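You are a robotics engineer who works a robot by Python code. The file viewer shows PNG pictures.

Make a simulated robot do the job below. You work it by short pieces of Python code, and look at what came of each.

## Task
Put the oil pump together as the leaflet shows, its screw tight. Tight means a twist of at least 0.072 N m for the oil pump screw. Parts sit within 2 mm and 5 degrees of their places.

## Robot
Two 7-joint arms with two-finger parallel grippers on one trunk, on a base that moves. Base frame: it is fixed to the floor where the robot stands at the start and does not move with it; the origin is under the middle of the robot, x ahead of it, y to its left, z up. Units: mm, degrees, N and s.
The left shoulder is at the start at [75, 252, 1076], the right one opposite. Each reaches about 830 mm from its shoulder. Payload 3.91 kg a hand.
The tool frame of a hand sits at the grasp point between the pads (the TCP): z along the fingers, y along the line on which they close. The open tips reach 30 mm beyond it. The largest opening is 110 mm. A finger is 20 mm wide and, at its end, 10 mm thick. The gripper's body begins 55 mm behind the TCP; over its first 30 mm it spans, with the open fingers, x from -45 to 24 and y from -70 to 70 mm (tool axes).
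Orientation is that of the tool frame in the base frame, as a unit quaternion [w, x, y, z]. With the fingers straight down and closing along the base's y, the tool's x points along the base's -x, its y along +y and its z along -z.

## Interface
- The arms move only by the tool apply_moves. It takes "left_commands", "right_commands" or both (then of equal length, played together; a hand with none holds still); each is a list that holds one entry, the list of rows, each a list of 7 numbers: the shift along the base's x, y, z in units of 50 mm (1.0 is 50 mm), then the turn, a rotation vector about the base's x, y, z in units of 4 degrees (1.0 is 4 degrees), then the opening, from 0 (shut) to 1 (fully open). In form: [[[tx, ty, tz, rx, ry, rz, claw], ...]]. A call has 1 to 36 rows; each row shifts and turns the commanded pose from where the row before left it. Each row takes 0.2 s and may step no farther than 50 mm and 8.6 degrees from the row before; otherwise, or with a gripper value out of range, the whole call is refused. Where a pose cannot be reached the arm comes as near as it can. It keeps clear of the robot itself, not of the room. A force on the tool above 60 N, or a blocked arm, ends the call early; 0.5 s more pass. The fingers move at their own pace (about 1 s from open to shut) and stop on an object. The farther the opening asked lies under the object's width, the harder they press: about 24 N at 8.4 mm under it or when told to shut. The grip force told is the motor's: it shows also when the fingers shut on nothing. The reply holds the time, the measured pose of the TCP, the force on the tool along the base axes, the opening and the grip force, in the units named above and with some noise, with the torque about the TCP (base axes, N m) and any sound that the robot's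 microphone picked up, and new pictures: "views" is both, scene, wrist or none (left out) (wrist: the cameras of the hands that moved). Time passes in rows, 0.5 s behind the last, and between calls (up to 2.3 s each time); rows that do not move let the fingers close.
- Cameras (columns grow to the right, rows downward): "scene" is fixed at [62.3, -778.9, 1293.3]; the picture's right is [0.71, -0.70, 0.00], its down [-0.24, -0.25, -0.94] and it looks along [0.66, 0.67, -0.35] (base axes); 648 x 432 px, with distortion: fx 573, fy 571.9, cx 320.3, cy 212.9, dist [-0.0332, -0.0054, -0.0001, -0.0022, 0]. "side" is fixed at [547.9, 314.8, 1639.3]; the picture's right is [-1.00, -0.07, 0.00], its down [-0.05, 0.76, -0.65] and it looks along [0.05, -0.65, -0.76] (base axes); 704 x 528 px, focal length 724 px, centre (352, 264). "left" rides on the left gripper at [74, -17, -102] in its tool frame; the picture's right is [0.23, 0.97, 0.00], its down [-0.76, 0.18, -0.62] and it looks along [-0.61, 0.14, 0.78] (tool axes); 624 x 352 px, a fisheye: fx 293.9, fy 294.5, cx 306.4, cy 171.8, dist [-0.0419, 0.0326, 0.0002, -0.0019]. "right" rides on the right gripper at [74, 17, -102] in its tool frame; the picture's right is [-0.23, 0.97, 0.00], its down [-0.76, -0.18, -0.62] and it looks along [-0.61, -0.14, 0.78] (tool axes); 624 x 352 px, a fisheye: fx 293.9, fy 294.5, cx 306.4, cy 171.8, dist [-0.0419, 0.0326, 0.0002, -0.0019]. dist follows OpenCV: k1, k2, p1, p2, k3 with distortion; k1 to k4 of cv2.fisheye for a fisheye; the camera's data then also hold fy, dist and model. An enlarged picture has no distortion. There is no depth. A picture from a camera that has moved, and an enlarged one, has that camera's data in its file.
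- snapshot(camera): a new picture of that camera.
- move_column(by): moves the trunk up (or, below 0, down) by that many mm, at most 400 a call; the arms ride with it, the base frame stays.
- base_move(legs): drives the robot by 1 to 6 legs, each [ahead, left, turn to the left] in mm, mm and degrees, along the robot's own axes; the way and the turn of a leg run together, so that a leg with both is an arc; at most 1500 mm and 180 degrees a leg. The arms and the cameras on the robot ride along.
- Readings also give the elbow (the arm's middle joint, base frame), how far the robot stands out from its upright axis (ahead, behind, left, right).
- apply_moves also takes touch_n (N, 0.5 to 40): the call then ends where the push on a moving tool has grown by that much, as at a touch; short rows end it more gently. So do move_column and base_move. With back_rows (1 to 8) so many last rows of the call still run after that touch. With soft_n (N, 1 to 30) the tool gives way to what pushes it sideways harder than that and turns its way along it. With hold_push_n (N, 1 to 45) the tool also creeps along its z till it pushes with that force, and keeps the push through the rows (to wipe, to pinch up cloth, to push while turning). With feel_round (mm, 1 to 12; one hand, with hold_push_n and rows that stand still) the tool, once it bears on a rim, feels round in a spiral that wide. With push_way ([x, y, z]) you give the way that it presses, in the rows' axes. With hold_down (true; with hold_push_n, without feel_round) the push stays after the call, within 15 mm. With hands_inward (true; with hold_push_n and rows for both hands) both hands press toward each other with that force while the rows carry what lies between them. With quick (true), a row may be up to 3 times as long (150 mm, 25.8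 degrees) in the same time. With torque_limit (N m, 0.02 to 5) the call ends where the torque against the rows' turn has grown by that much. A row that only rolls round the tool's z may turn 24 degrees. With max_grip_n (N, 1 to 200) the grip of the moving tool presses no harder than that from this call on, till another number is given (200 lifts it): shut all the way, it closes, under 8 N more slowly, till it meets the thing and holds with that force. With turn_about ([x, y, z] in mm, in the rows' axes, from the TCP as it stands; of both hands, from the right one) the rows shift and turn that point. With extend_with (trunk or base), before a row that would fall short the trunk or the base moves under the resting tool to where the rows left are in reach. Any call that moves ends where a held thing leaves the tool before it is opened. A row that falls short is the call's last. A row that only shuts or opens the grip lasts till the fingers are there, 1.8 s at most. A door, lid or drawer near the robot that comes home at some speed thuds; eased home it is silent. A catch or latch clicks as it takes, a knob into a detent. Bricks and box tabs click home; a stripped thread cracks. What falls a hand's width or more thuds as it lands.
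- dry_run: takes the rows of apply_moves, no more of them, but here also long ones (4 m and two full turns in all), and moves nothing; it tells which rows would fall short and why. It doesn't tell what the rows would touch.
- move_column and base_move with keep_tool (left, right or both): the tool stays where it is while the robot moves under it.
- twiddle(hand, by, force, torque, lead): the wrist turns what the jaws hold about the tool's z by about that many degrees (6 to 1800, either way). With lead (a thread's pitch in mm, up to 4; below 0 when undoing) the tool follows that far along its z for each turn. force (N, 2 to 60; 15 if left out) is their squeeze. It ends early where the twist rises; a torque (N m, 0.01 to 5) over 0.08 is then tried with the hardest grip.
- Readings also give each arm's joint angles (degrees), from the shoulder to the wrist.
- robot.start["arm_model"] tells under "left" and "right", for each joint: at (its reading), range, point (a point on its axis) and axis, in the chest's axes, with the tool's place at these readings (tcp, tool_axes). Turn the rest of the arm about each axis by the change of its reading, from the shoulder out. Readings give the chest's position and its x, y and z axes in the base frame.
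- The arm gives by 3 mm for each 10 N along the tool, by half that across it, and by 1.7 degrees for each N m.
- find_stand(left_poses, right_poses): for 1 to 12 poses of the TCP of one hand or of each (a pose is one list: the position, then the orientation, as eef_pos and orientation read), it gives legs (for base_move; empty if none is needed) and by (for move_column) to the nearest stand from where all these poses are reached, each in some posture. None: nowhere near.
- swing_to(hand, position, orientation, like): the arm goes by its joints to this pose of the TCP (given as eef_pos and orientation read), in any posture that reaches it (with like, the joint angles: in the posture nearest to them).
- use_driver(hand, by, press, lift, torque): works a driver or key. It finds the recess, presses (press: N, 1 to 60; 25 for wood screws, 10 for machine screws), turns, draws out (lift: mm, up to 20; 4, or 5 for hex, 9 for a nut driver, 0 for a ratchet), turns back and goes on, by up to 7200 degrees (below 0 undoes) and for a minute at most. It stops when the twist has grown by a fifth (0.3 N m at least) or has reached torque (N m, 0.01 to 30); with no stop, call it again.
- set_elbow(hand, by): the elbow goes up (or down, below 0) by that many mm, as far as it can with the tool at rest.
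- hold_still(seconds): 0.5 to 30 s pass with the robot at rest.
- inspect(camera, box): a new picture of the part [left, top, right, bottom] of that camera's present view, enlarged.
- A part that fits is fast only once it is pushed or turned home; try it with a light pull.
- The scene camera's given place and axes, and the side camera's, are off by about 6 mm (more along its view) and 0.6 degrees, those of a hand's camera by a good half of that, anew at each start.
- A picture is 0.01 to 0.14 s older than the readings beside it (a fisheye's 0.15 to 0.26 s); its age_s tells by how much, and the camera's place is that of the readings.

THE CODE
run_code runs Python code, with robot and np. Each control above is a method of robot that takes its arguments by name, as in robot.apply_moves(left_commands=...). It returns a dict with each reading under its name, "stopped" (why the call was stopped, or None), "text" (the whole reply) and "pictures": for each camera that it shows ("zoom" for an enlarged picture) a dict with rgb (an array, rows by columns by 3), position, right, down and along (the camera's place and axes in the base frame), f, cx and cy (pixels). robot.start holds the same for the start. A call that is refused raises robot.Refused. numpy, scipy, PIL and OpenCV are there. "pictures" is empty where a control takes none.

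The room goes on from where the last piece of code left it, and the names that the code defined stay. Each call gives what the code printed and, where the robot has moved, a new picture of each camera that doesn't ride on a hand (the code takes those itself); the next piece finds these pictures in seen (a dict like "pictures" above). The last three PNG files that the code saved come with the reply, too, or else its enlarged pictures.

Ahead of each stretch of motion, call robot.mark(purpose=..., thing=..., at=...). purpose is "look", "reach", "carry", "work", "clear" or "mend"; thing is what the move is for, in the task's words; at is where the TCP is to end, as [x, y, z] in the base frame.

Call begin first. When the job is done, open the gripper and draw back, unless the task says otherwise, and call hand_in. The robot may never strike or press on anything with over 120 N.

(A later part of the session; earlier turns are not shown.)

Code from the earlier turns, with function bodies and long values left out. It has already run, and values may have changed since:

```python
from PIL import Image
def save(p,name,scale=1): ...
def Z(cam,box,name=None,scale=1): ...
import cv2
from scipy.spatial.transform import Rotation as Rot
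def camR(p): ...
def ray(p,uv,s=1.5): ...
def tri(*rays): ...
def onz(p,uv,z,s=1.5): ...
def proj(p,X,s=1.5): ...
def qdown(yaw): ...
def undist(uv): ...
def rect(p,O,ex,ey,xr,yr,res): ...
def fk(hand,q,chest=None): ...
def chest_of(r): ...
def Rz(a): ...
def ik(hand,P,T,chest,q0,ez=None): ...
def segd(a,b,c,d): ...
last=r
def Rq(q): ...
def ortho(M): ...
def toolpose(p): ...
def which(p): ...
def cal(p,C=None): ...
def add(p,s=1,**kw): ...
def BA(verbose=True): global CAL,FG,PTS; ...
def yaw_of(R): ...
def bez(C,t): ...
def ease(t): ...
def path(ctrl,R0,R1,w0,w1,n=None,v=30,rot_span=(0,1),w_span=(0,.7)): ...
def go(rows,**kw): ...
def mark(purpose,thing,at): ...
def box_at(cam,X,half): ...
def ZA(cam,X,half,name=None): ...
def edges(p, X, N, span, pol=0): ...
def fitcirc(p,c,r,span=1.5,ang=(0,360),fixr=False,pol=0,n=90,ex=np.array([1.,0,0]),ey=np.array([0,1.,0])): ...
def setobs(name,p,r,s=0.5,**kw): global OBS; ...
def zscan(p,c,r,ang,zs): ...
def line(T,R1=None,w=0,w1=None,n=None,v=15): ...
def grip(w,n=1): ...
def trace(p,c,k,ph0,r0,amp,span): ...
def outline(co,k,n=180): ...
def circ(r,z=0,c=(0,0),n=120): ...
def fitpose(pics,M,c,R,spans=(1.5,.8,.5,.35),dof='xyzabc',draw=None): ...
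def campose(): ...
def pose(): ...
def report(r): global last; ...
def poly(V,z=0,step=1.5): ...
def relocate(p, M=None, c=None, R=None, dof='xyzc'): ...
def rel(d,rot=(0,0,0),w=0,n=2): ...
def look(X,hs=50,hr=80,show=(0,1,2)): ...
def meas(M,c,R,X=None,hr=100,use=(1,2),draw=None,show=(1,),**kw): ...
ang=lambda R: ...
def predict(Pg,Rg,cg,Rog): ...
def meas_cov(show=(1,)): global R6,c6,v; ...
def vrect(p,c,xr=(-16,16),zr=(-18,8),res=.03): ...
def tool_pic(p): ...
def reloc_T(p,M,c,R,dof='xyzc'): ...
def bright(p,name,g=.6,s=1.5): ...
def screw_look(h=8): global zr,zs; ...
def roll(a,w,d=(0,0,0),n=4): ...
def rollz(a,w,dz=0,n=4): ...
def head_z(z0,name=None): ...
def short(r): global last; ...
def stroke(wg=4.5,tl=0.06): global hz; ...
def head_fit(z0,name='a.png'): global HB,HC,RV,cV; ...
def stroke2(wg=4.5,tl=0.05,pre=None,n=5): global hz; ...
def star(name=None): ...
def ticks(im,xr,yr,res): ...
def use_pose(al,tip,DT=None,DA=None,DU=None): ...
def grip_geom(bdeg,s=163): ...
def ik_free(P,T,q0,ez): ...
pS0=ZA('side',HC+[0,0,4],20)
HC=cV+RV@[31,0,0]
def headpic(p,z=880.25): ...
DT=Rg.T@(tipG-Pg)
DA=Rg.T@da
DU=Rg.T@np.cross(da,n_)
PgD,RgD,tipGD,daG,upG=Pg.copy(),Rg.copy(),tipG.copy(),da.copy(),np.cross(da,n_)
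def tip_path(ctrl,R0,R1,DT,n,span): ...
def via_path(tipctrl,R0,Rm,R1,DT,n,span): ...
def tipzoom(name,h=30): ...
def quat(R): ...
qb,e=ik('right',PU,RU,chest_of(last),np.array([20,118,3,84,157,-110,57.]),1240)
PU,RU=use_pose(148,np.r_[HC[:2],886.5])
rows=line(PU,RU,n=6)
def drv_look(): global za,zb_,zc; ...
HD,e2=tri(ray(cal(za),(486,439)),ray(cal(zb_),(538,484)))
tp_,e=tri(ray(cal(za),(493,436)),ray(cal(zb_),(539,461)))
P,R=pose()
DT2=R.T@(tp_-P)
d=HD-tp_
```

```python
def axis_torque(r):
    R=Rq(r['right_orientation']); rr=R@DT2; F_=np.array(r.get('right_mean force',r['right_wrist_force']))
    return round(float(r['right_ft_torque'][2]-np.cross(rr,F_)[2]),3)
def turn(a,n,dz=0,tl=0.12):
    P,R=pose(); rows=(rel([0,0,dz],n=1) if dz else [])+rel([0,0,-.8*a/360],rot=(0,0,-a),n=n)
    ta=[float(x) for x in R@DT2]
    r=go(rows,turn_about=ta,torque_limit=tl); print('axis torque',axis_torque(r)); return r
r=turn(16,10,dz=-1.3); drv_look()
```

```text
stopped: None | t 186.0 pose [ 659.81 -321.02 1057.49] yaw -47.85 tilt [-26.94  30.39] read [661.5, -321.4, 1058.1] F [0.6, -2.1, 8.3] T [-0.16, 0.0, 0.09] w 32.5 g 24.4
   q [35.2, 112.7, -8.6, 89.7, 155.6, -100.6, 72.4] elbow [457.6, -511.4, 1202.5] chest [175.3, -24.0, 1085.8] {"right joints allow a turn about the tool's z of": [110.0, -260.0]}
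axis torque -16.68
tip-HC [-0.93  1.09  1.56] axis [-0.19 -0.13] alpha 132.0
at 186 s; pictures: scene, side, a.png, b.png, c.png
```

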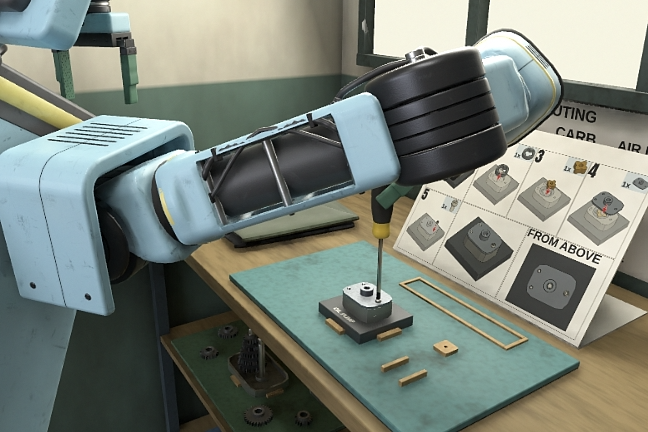

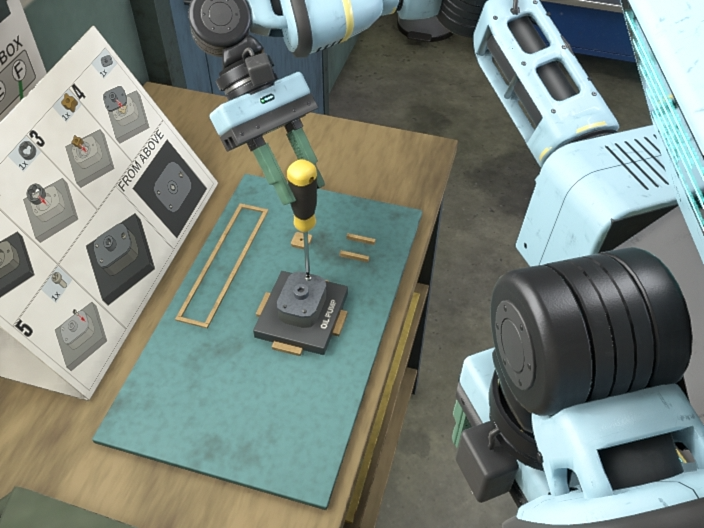

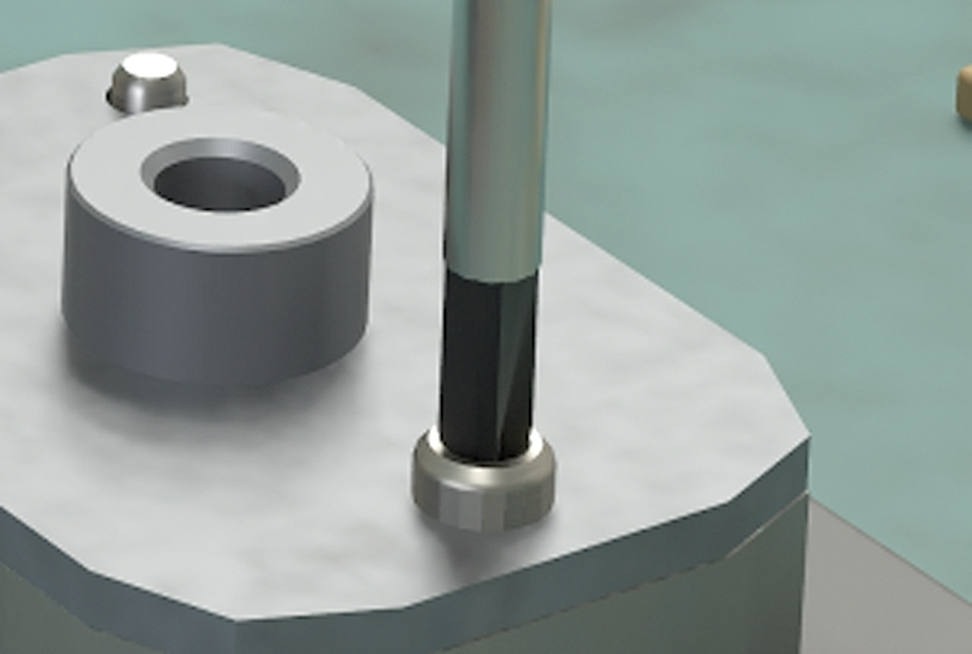

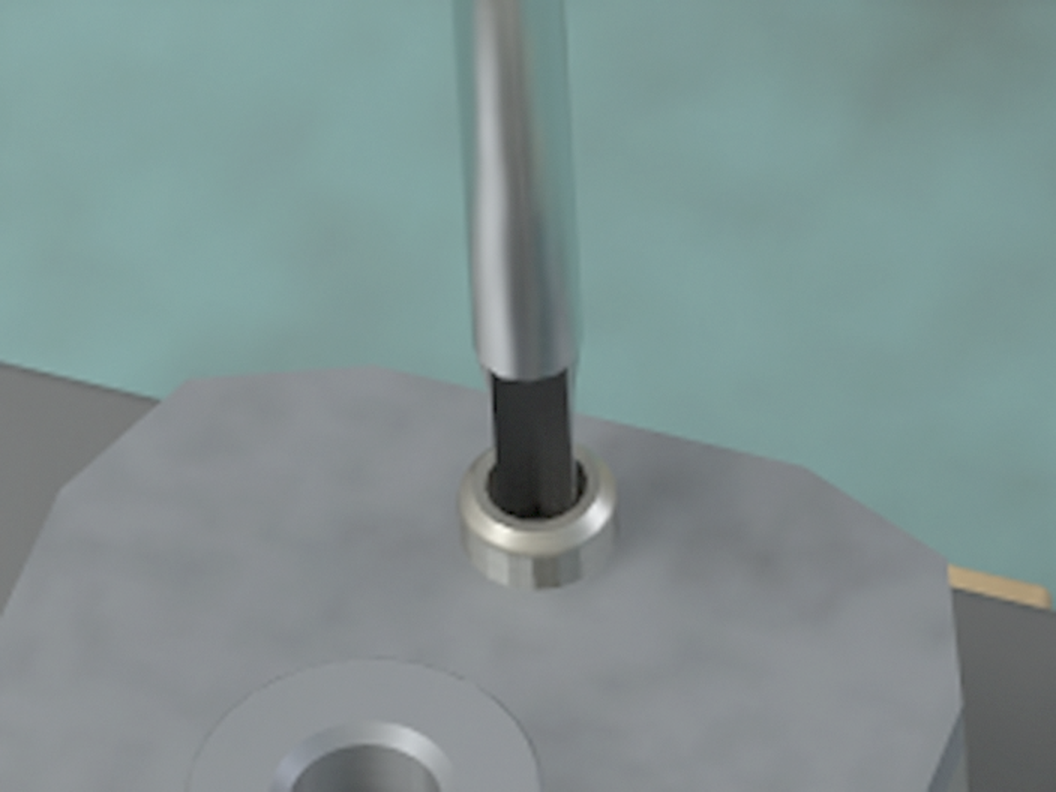

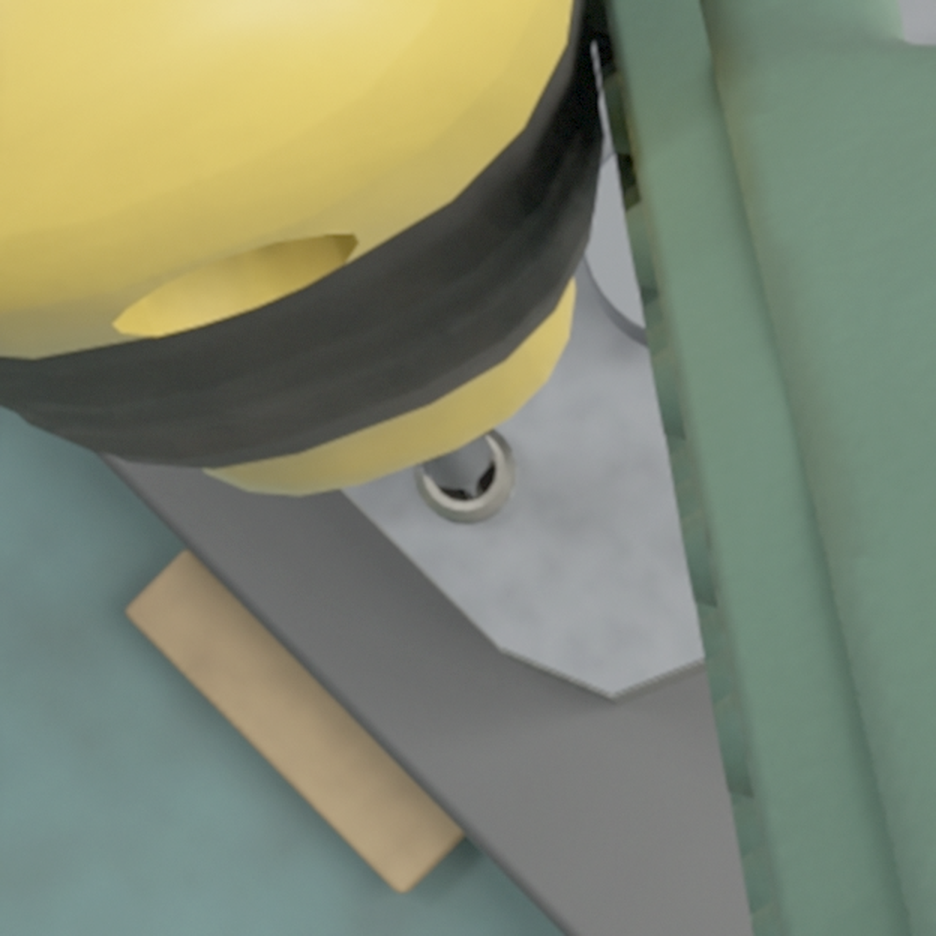

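```python
def axis_torque(r):
    R=Rq(r['right_orientation']); rr=R@DT2/1000; F_=np.array(r.get('right_mean force',r['right_wrist_force']))
    return round(float(r['right_ft_torque'][2]-np.cross(rr,F_)[2]),3)
def facets(p):
    q=cal(p); v_=q['position']-HD; a0=np.arctan2(v_[1],v_[0]); a=a0+np.radians(np.arange(-60,60,.125))
    X=np.stack([np.c_[HD[0]+4.48*np.cos(a),HD[1]+4.48*np.sin(a),np.full(len(a),z)] for z in np.linspace(879.2,875.6,90)])
    uv=proj(q,X.reshape(-1,3),1).reshape(90,-1,2).astype(np.float32)-.5; im=cv2.remap(p['rgb'],uv[...,0],uv[...,1],cv2.INTER_CUBIC).astype(float)
    return np.clip((im-im.mean())*3+128,0,255).astype(np.uint8)
FS=[facets(pS0),facets(zb_)]; FC=[facets(za)]
r=turn(8,8,tl=0.08); drv_look()
FS.append(facets(zb_));FC.append(facets(za)); Image.fromarray(np.vstack(FS+FC)).save('c.png')
```

```text
stopped: stopped in row 4 (right hand): the torque grew by the amount asked; the commanded pose is now the measured one | t 187.1 pose [ 660.71 -321.19 1057.48] yaw -49.66 tilt [-26.1  31.1] read [661.9, -321.4, 1058.1] F [0.1, 0.2, 0.3] T [0.03, -0.01, 0.01] w 32.5 g 23.5
   q [36.7, 112.7, -10.0, 90.1, 155.8, -99.7, 73.9] elbow [452.9, -512.9, 1201.7] chest [175.9, -24.1, 1085.8] {"right joints allow a turn about the tool's z of": [100.0, -260.0], 'stopped in row 4 (right hand)': 'the torque grew by the amount asked; the commanded pose is now the measured one'}
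axis torque 0.013
tip-HC [-0.25  0.75  1.55] axis [-0.4 -0.3] alpha 130.2
at 187 s; pictures: scene, side, a.png, b.png, c.png
```

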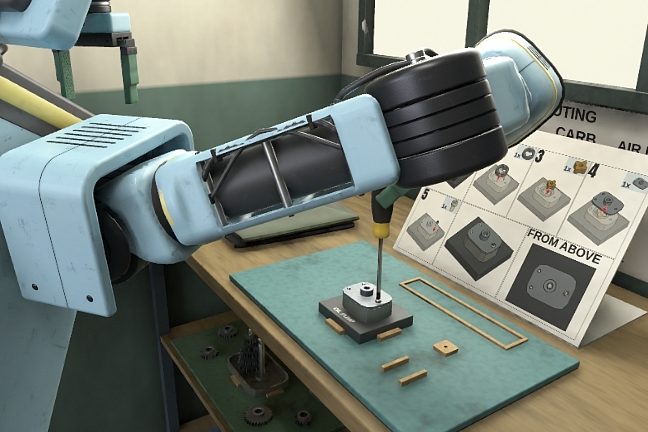

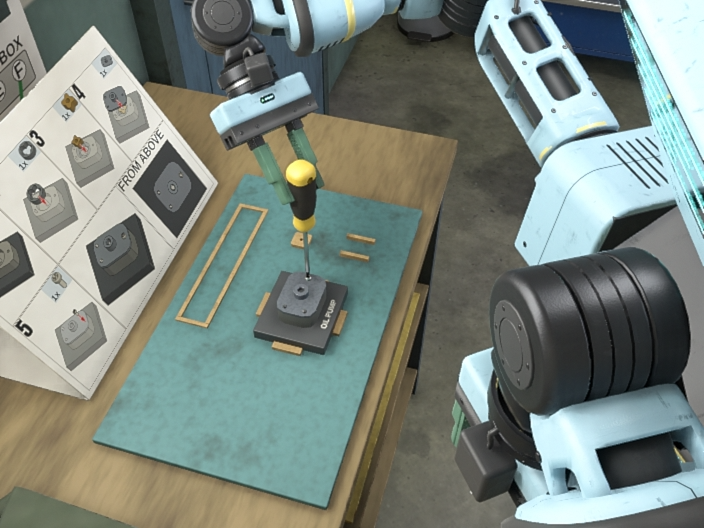

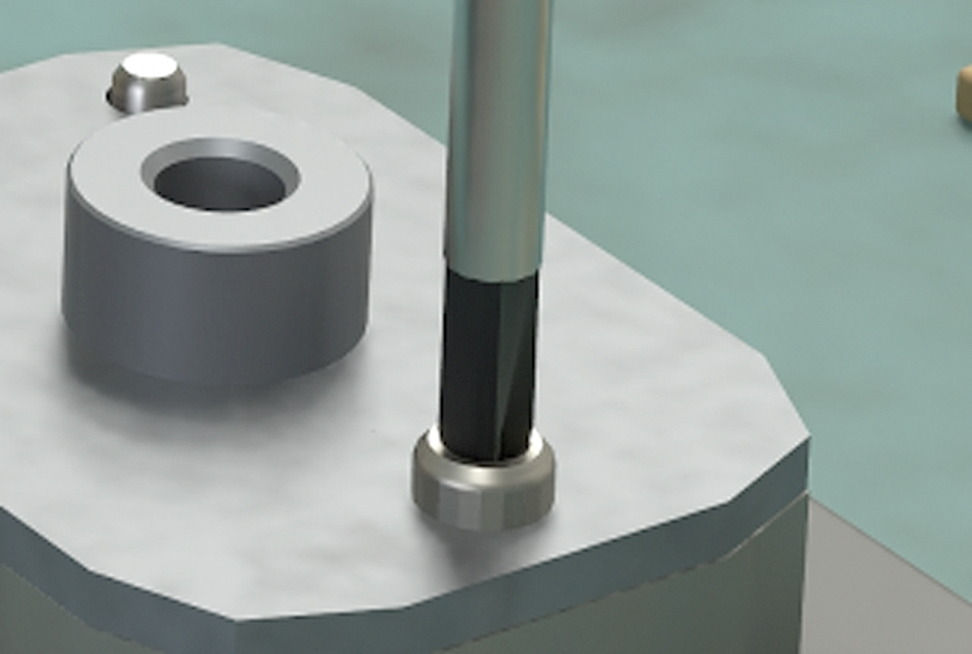

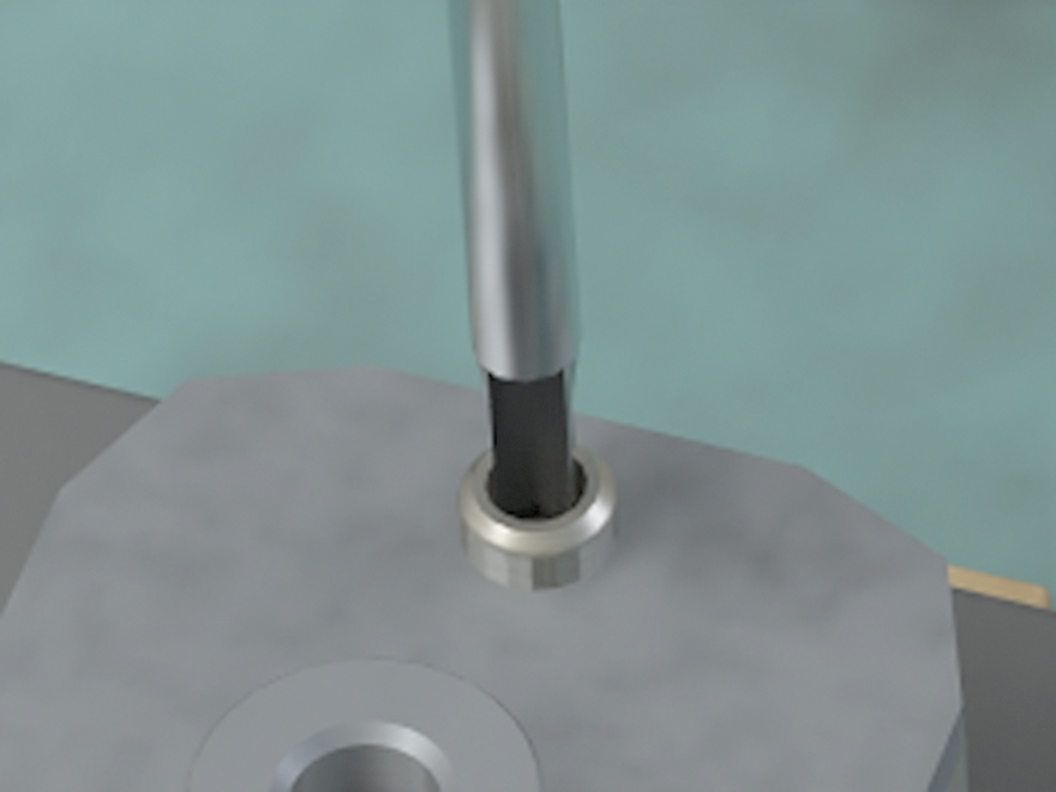

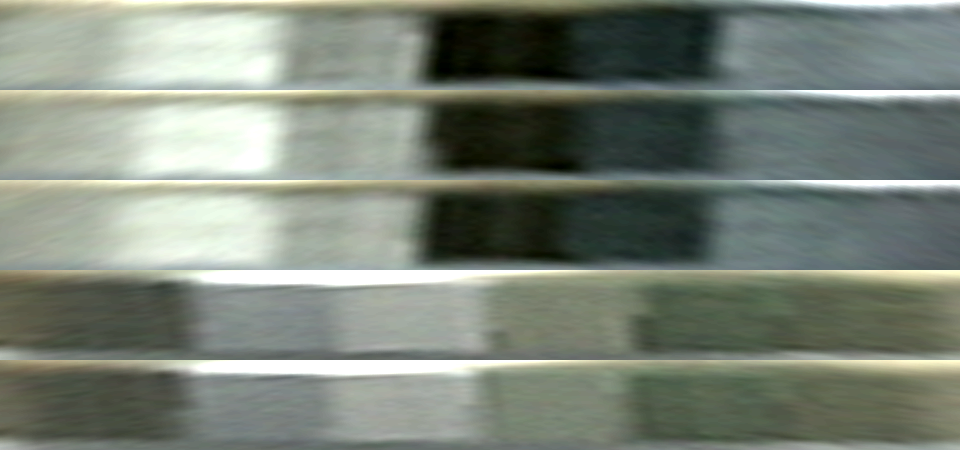

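```python
r=turn(3,5,dz=-2.8,tl=0.17)
ts=[axis_torque(r)]
if not r['stopped']:
    for i in range(3):
        r=robot.hold_still(seconds=0.5); last=r; ts.append(axis_torque(r)); print(r['right_ft_torque'],r['right_mean force'])
print(ts,np.mean(ts)); drv_look()
FS.append(facets(zb_));FC.append(facets(za)); Image.fromarray(np.vstack(FS+FC)).save('c.png')
```

```text
stopped: None | t 189.2 pose [ 659.14 -321.86 1057.93] yaw -52.53 tilt [-24.32  32.4 ] read [660.1, -322.6, 1058.5] F [1.0, -0.5, 8.4] T [0.01, -0.01, 0.12] w 32.5 g 24.2
   q [42.0, 110.5, -12.2, 91.3, 154.1, -98.9, 78.2] elbow [446.5, -523.8, 1189.6] chest [176.1, -25.0, 1084.9] {"right joints allow a turn about the tool's z of": [100.0, -260.0]}
axis torque 0.127
[-0.01, 0.0, 0.03] [0.7, -0.34, 7.57]
[-0.02, 0.0, 0.07] [0.3, -0.41, 7.09]
[0.01, 0.03, 0.06] [0.17, -0.51, 7.15]
[0.127, 0.035, 0.069, 0.057] 0.07200000000000001
tip-HC [-0.24  0.87  1.78] axis [-0.18 -0.24] alpha 127.2
at 191 s; pictures: scene, side, a.png, b.png, c.png
```

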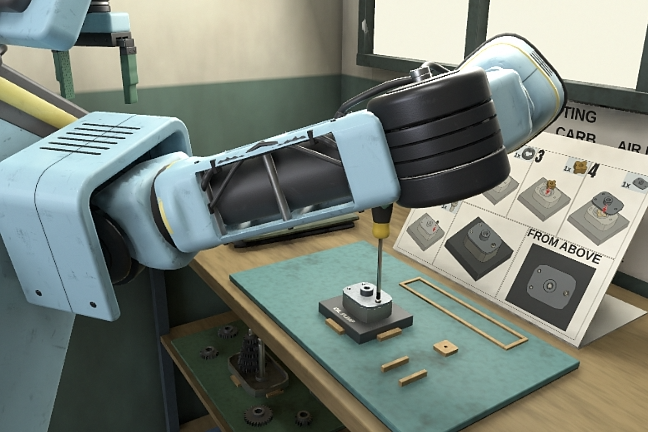

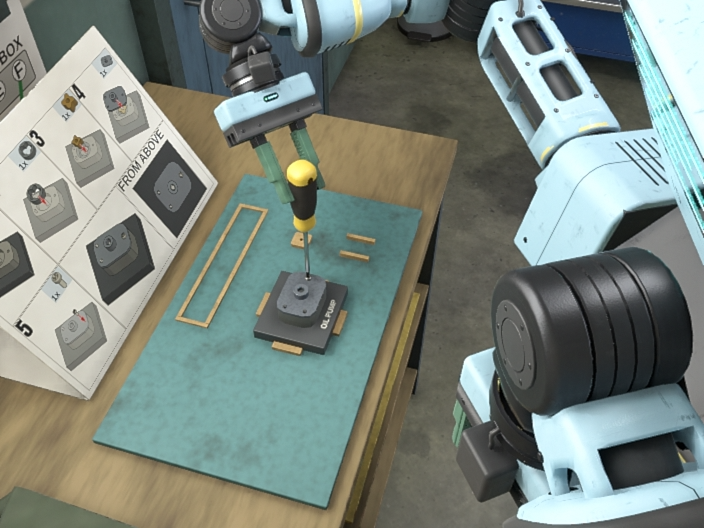

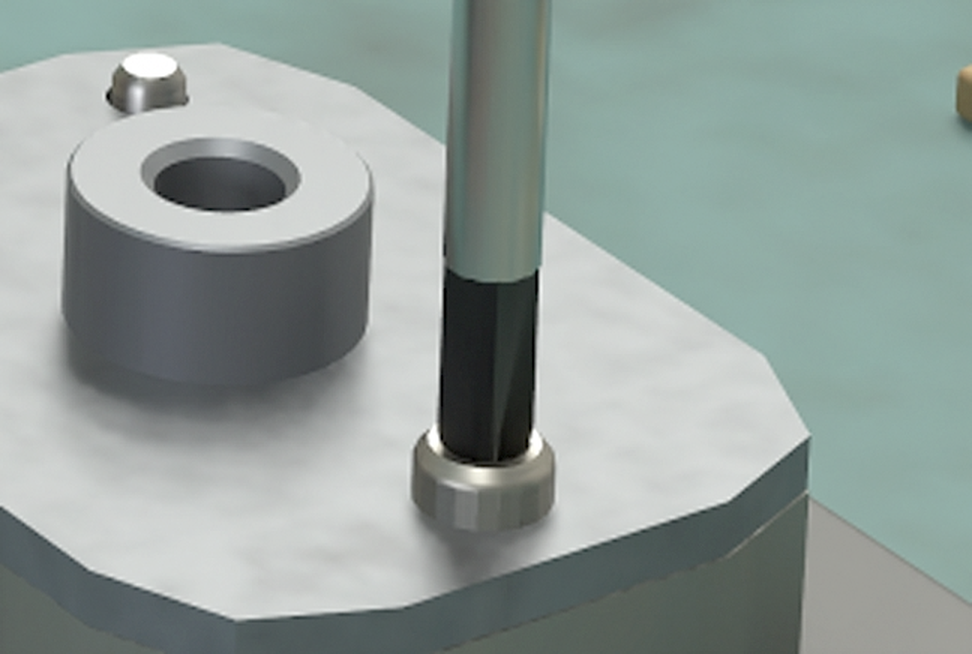

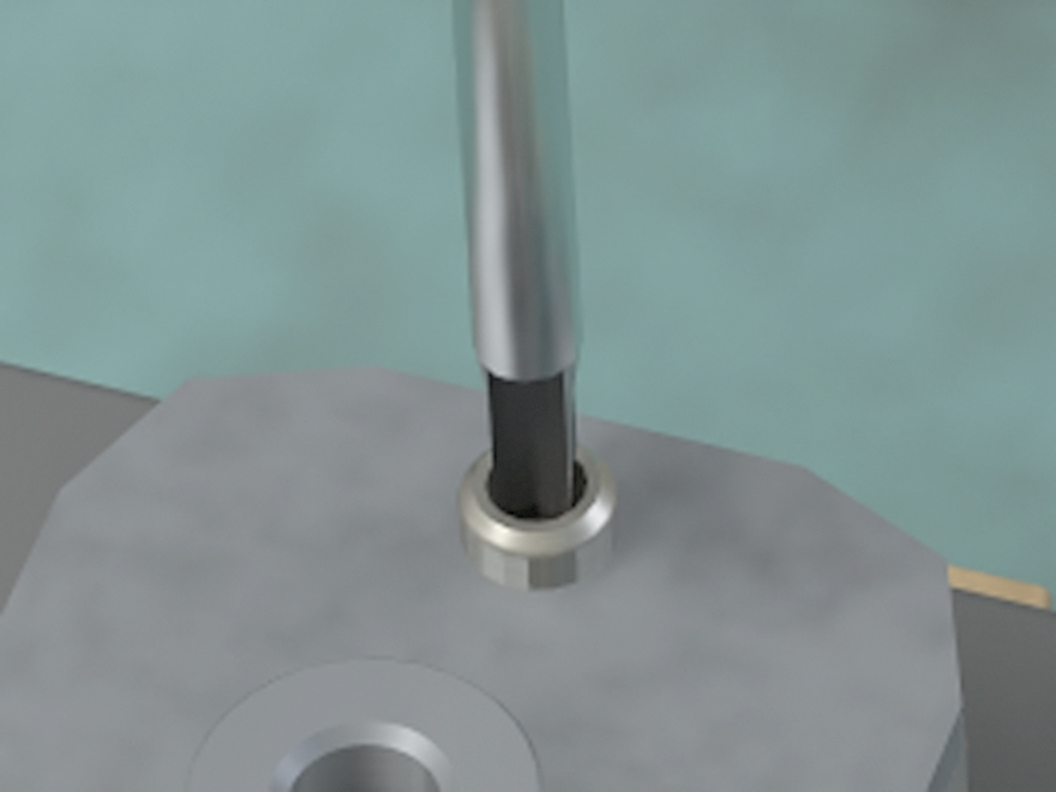

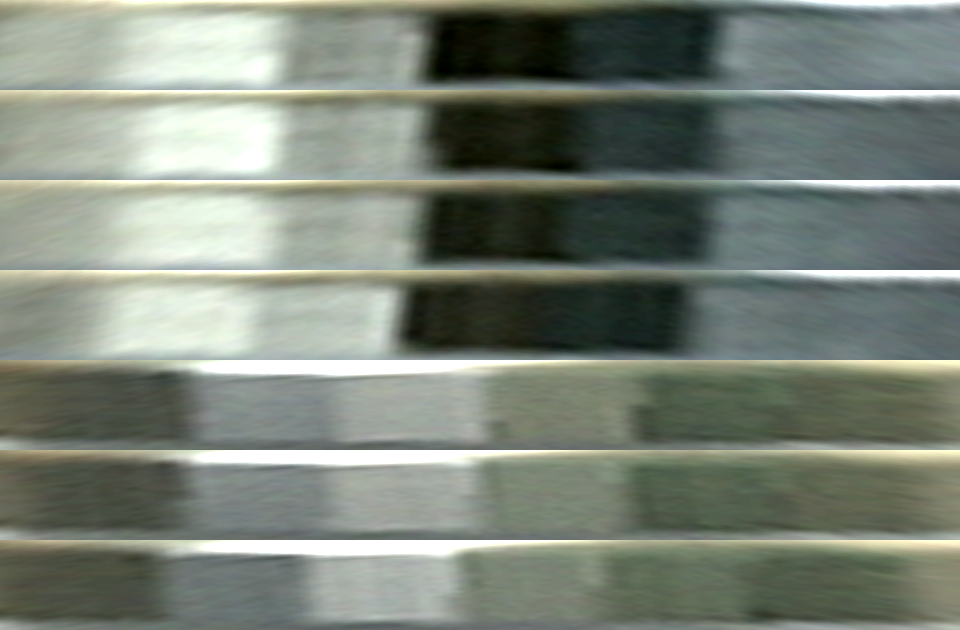

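```python
TS=[0.127]
for i in range(4):
    r=turn(3,3,dz=-.4 if i==0 else 0,tl=0.17); TS.append(axis_torque(r))
    if r['stopped'] or (len(TS)>=4 and np.mean(TS[-3:])>=0.115) or TS[-1]>0.17: break
print(TS); drv_look()
FS.append(facets(zb_));FC.append(facets(za)); Image.fromarray(np.vstack(FS+FC)).save('c.png')
```

```text
stopped: None | t 191.9 pose [ 657.56 -323.4  1058.02] yaw -55.47 tilt [-22.46  33.8 ] read [658.9, -323.2, 1058.8] F [1.0, -0.3, 7.5] T [0.08, -0.07, 0.15] w 32.5 g 23.9
   q [46.1, 111.1, -16.5, 92.5, 154.7, -96.7, 79.5] elbow [439.0, -525.0, 1190.7] chest [176.1, -24.9, 1084.9] {"right joints allow a turn about the tool's z of": [100.0, -270.0]}
axis torque 0.161
stopped: None | t 192.9 pose [ 659.56 -323.67 1057.67] yaw -58.07 tilt [-21.31  34.88] read [660.7, -323.7, 1057.6] F [-0.9, -1.7, 9.9] T [0.05, 0.09, 0.13] w 32.5 g 23.8
   q [50.2, 108.5, -18.0, 92.8, 152.8, -96.7, 83.9] elbow [438.3, -535.4, 1176.9] chest [177.1, -25.0, 1086.4] {"right joints allow a turn about the tool's z of": [100.0, -270.0]}
axis torque 0.101
stopped: None | t 194.1 pose [ 657.5  -323.17 1057.5 ] yaw -61.09 tilt [-19.37  35.64] read [657.9, -323.8, 1057.5] F [0.1, 0.1, 7.2] T [0.0, 0.13, 0.19] w 32.5 g 23.5
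   q [53.0, 110.2, -21.7, 94.5, 153.7, -93.9, 85.2] elbow [426.9, -536.0, 1183.0] chest [177.2, -25.0, 1086.2] {"right joints allow a turn about the tool's z of": [90.0, -270.0]}
axis torque 0.192
[0.127, 0.161, 0.101, 0.192]
tip-HC [-0.59  0.85  1.56] axis [-0.38 -0.24] alpha 118.8
at 194 s; pictures: scene, side, a.png, b.png, c.png
```

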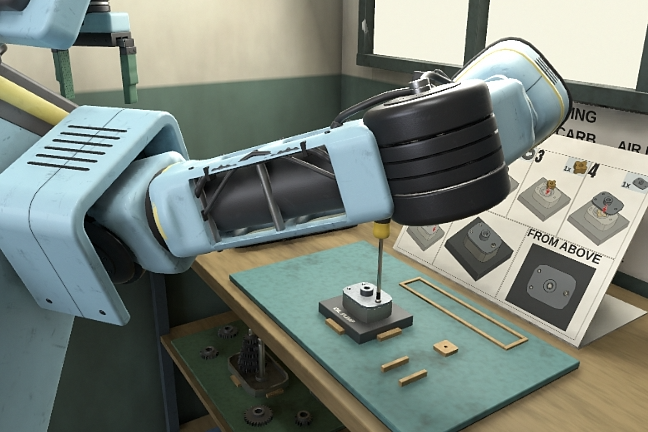

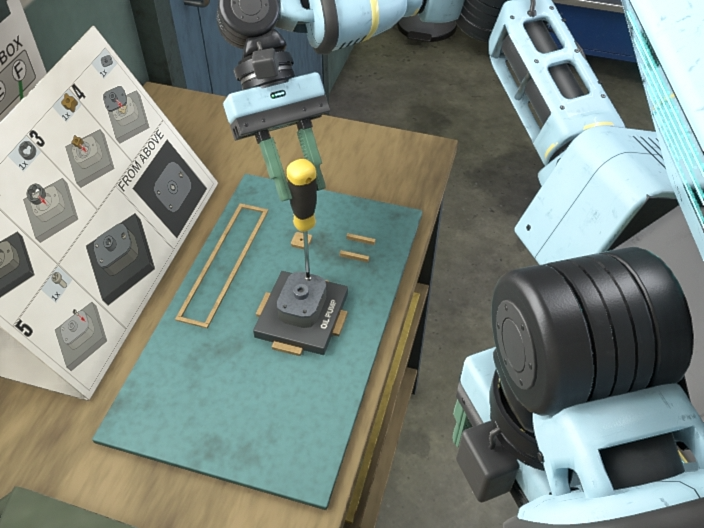

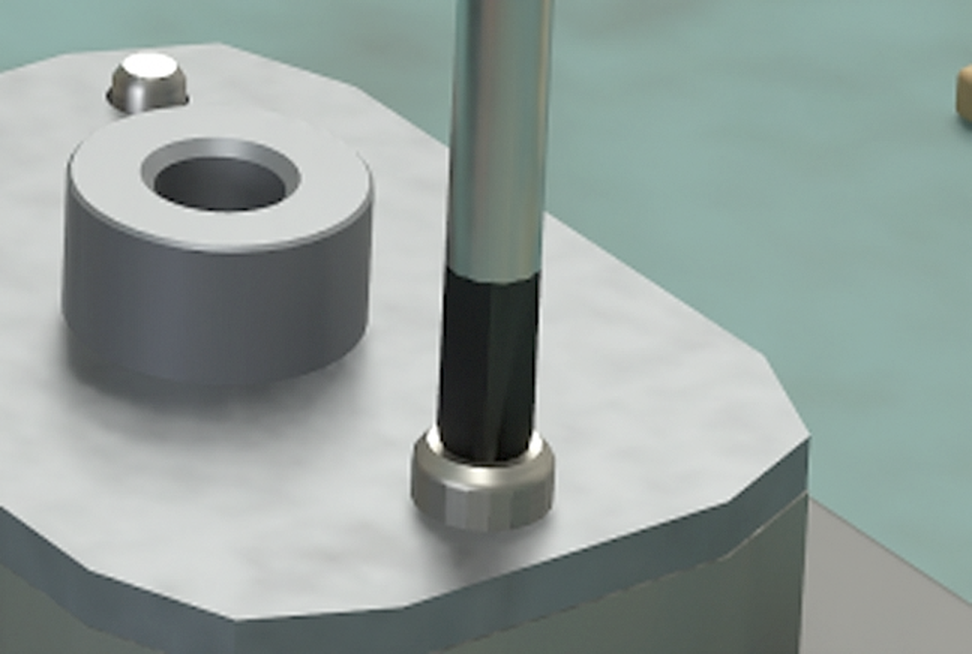

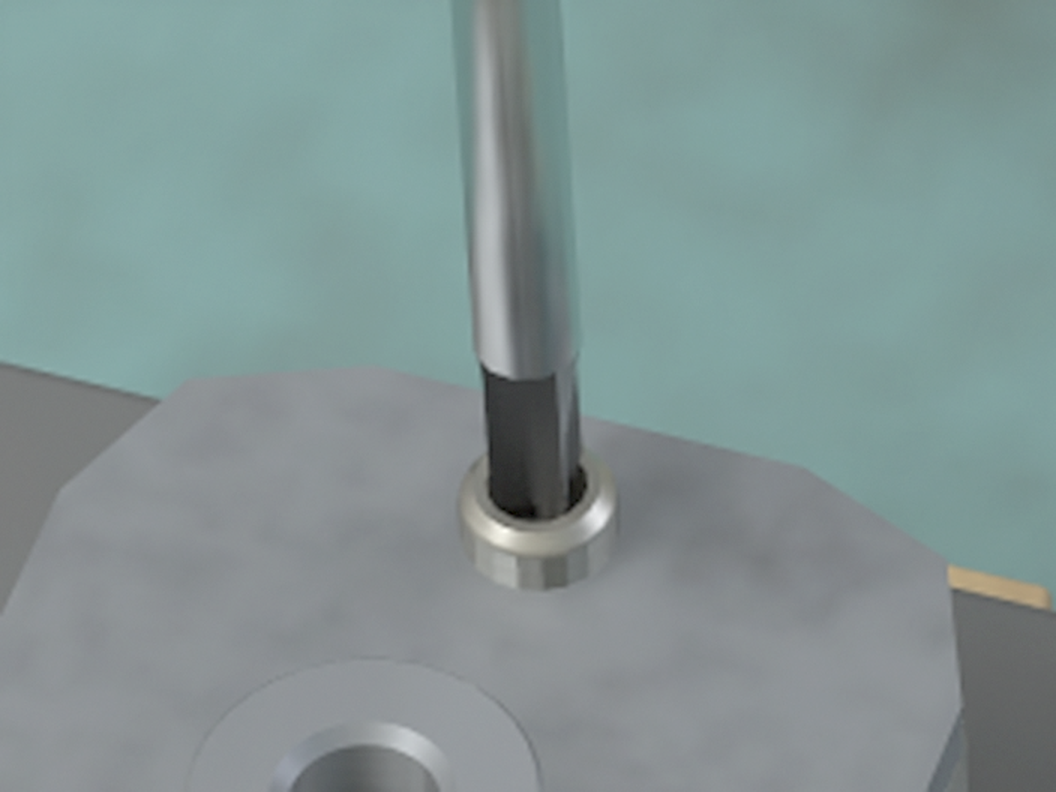

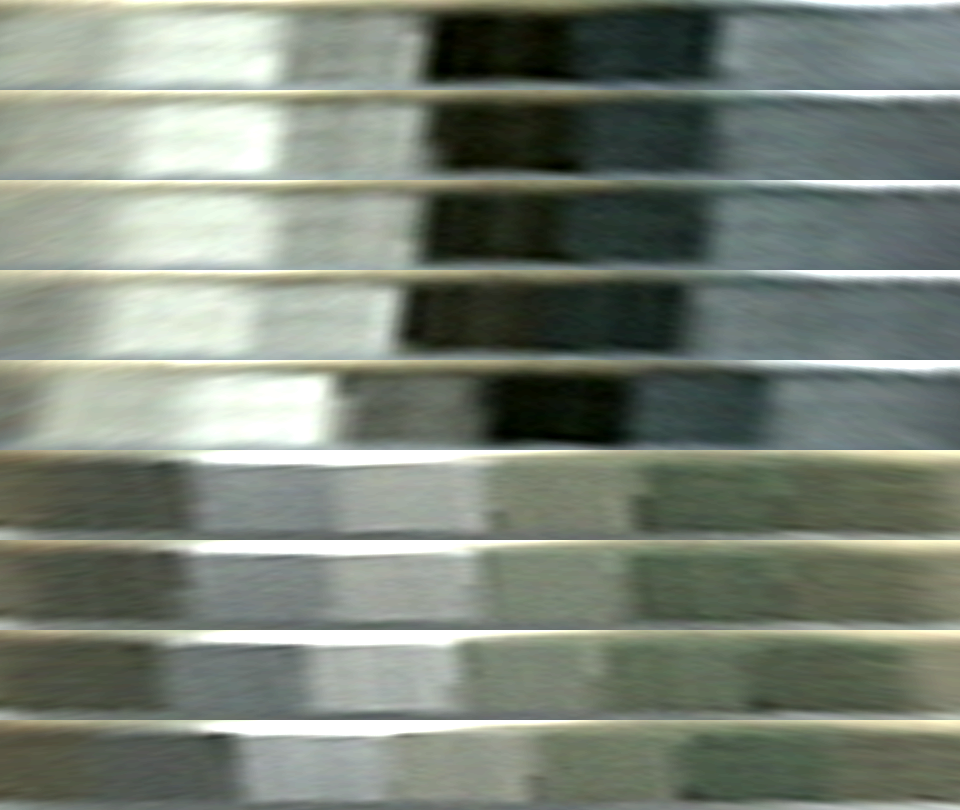

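```python
P,R=pose(); mark('clear','oil pump screw',P+[0,0,50])
go(rel([0,0,2],n=1)+rel([0,0,4],n=1)+rel([0,0,36],n=3)+rel([0,0,8],n=1))
drv_look(); FS.append(facets(zb_)); Image.fromarray(np.hstack([headpic(pS0),headpic(zb_)])).save('b.png')
ch=chest_of(last); qa=np.array(last['right_joint angles'])
for ez in(1130,1170):
    qb,e=ik('right',PgD+[0,0,55],RgD,ch,np.array([40,105,-20,77,150,-70,-85.]),ez); print(qb.round(0),e, ik('right',PgD,RgD,ch,qb)[0].round(0))
    for t in np.linspace(0,1,9):
        P_,R_,pts=fk('right',qa+(qb-qa)*t,ch); print(round(t,2),'tip',(P_+R_@DT2).round(0),'tcp',P_.round(0),'wrist',pts[5].round(0),'elb',pts[3].round(0))
```

```text
stopped: None | t 195.6 pose [ 657.59 -323.92 1104.26] yaw -61.78 tilt [-18.87  35.93] read [658.1, -324.2, 1103.8] F [-0.2, -0.9, -0.6] T [-0.01, 0.01, 0.0] w 32.5 g 24.4
   q [52.8, 108.8, -12.5, 91.0, 153.6, -100.0, 92.3] elbow [431.8, -535.8, 1184.2] chest [176.7, -25.2, 1087.0] {"right joints allow a turn about the tool's z of": [90.0, -280.0]}
tip-HC [-0.    0.47 48.32] axis [-0.28 -0.15] alpha 118.1
[ 66. 103. -52.  77. 147. -70. -88.] 0.000486451270155995 [ 64. 100. -57.  76. 149. -65. -93.]
0.0 tip [ 650. -311.  925.] tcp [ 658. -325. 1105.] wrist [ 721. -444. 1240.] elb [ 432. -534. 1181.]
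0.12 tip [ 708. -295.  912.] tcp [ 676. -334. 1086.] wrist [ 728. -460. 1219.] elb [ 432. -536. 1175.]
0.25 tip [ 759. -280.  910.] tcp [ 693. -345. 1066.] wrist [ 733. -476. 1197.] elb [ 432. -538. 1169.]
0.38 tip [ 801. -269.  915.] tcp [ 709. -357. 1044.] wrist [ 736. -492. 1175.] elb [ 432. -540. 1162.]
0.5 tip [ 828. -261.  923.] tcp [ 723. -372. 1021.] wrist [ 739. -508. 1153.] elb [ 432. -542. 1156.]
0.62 tip [ 842. -256.  930.] tcp [ 736. -387.  997.] wrist [ 740. -522. 1131.] elb [ 432. -544. 1149.]
0.75 tip [ 841. -255.  929.] tcp [ 747. -404.  972.] wrist [ 739. -537. 1108.] elb [ 432. -545. 1143.]
0.88 tip [ 827. -258.  918.] tcp [ 756. -422.  947.] wrist [ 737. -550. 1086.] elb [ 433. -546. 1136.]
1.0 tip [ 805. -268.  893.] tcp [ 762. -442.  921.] wrist [ 734. -563. 1064.] elb [ 433. -547. 1130.]
[ 43. 109. -41.  77. 162. -66. -97.] 0.00017061497543531198 [  41.  104.  -43.   76.  160.  -62. -100.]
0.0 tip [ 650. -311.  925.] tcp [ 658. -325. 1105.] wrist [ 721. -444. 1240.] elb [ 432. -534. 1181.]
0.12 tip [ 706. -287.  912.] tcp [ 676. -328. 1086.] wrist [ 731. -456. 1216.] elb [ 434. -533. 1180.]
0.25 tip [ 756. -266.  909.] tcp [ 694. -335. 1065.] wrist [ 738. -469. 1192.] elb [ 436. -533. 1179.]
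0.38 tip [ 796. -251.  914.] tcp [ 710. -345. 1042.] wrist [ 743. -483. 1169.] elb [ 438. -532. 1177.]
0.5 tip [ 825. -242.  923.] tcp [ 725. -358. 1019.] wrist [ 746. -498. 1146.] elb [ 440. -532. 1176.]
0.62 tip [ 839. -239.  930.] tcp [ 737. -374.  995.] wrist [ 746. -513. 1124.] elb [ 442. -532. 1174.]
0.75 tip [ 839. -242.  930.] tcp [ 748. -393.  970.] wrist [ 744. -529. 1103.] elb [ 444. -532. 1173.]
0.88 tip [ 827. -251.  918.] tcp [ 757. -416.  945.] wrist [ 740. -546. 1083.] elb [ 445. -531. 1171.]
1.0 tip [ 805. -268.  893.] tcp [ 762. -442.  921.] wrist [ 734. -563. 1064.] elb [ 446. -531. 1170.]
at 196 s; pictures: scene, side, a.png, c.png, b.png
```

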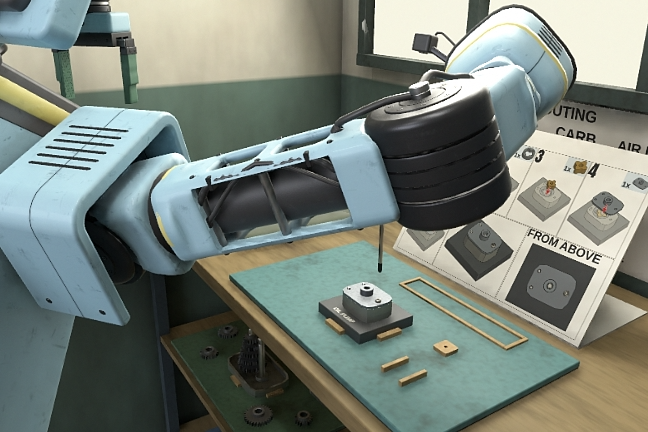

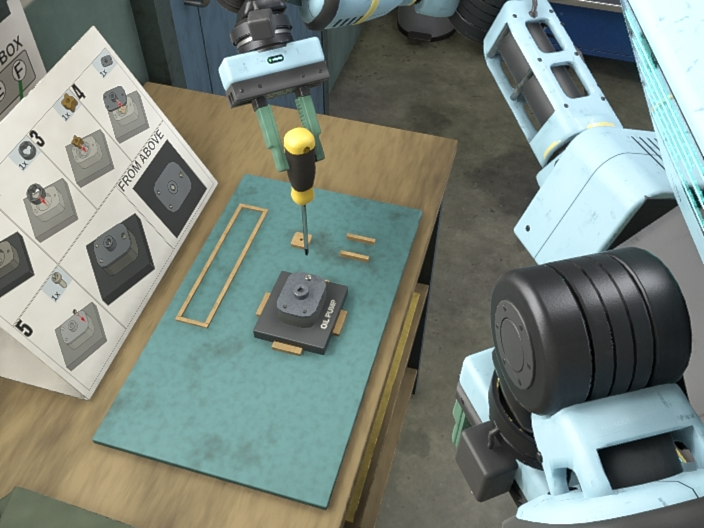

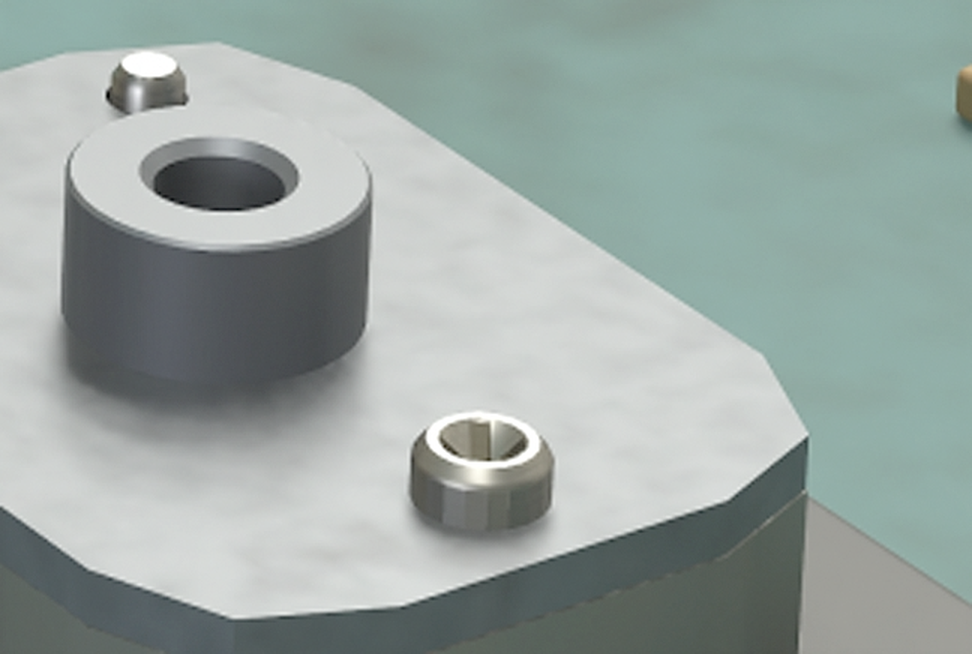

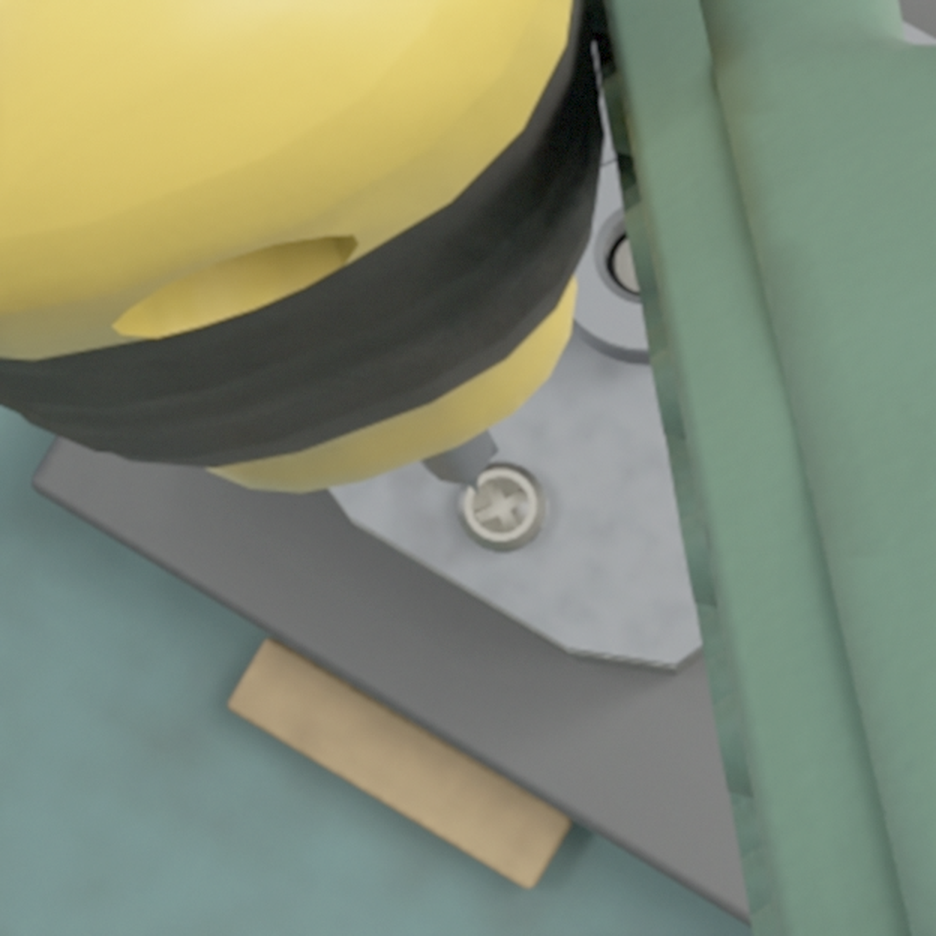

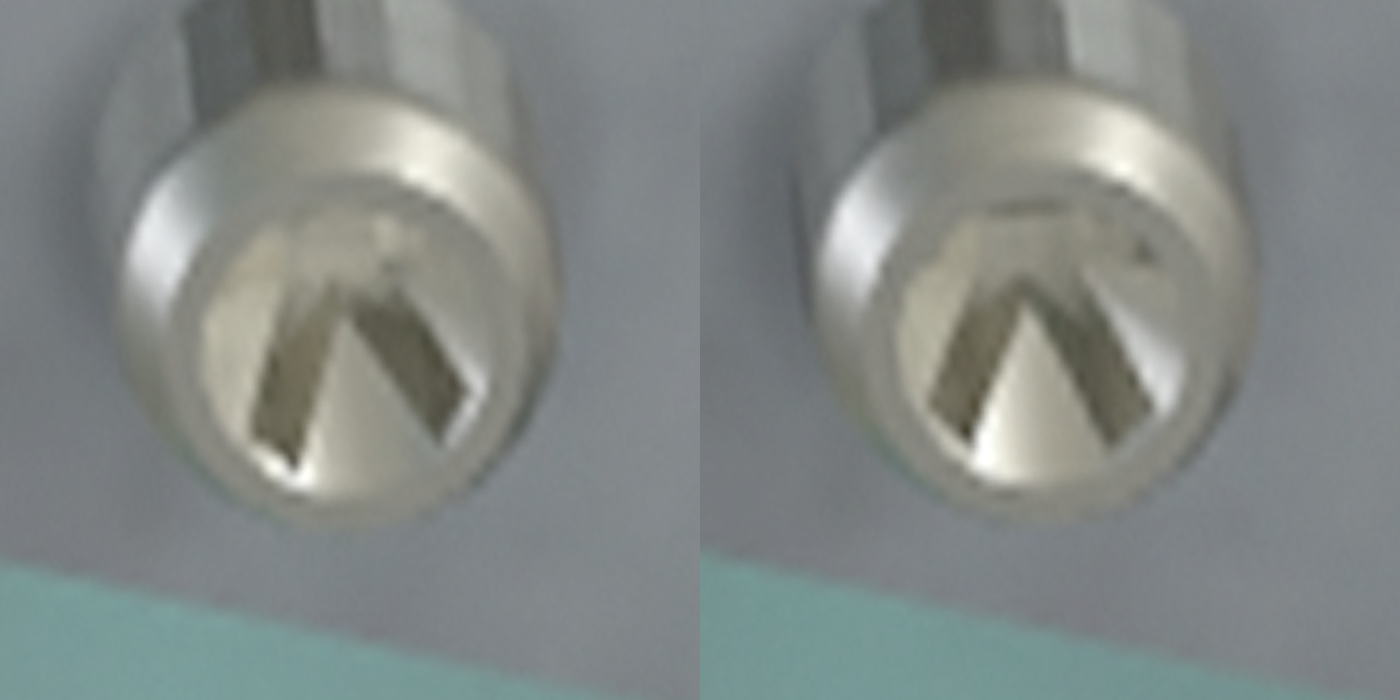

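```python
mark('carry','screwdriver',PgD)
qb,e=ik('right',PgD+[0,0,45],RgD,ch,np.array([55,105,-45,77,150,-70,-88.]),1135); print(qb,e)
report(robot.swing_to(hand='right',position=[float(x) for x in PgD+[.3,0,45]],orientation=quat(RgD),like=[float(x) for x in qb]))
P,R=pose(); print(P-PgD,Rot.from_matrix(R@RgD.T).as_rotvec(degrees=True))
rows=path([P,PgD+[-.5,0,4]],R,RgD,0,0,n=5)
d=robot.dry_run(right_commands=[rows+rel([0,0,-5],n=1)])['text'];print(d)
if d.startswith('every') and not last['stopped'] and np.linalg.norm(P-PgD-[0,0,45])<5:
    go(rows); P,R=pose()
    go(rel([0,0,PgD[2]-.6-P[2]],n=4)+grip(0,2),touch_n=4)
    v=look(PgD+[15,60,-15],hs=90,hr=130,show=(1,2))
```

```text
[ 59.76 103.58 -49.61  77.27 150.22 -67.69 -90.45] 8.48072516276831e-05
stopped: None | t 200.7 pose [ 761.61 -441.54  910.74] yaw 77.25 tilt [ 8.28 36.91] read [762.9, -442.2, 910.3] F [0.0, -0.8, -0.7] T [-0.05, 0.0, 0.01] w 32.5 g 24.0
   q [62.8, 102.9, -51.3, 77.0, 148.9, -68.5, -89.7] elbow [433.5, -547.8, 1128.0] chest [176.8, -25.3, 1086.9] {}
[-0.77 -0.03 44.63] [0.25 0.11 0.1 ]
every row is in reach
stopped: None | t 202.2 pose [ 762.18 -439.82  870.44] yaw 77.16 tilt [ 8.6  36.51] read [762.7, -439.8, 870.5] F [-0.4, 0.8, -0.9] T [-0.07, 0.0, 0.03] w 32.5 g 24.1
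   q [62.1, 100.3, -55.1, 76.3, 149.6, -64.5, -93.4] elbow [442.6, -544.7, 1113.3] chest [176.6, -25.2, 1087.0] {"right joints allow a turn about the tool's z of": [270.0, -80.0]}
stopped: None | t 203.5 pose [ 762.57 -442.12  865.87] yaw 77.15 tilt [ 8.72 36.79] read [764.0, -442.7, 864.8] F [-0.1, -0.6, 2.8] T [0.12, -0.01, 0.02] w 32.5 g 24.3
   q [62.1, 100.0, -55.8, 75.8, 150.3, -64.3, -94.4] elbow [445.6, -543.5, 1111.7] chest [176.4, -25.1, 1087.0] {'right_mean force': [-0.22, -0.64, 2.83], "right joints allow a turn about the tool's z of": [270.0, -80.0]}
at 204 s; pictures: scene, side, b.png, c.png
```

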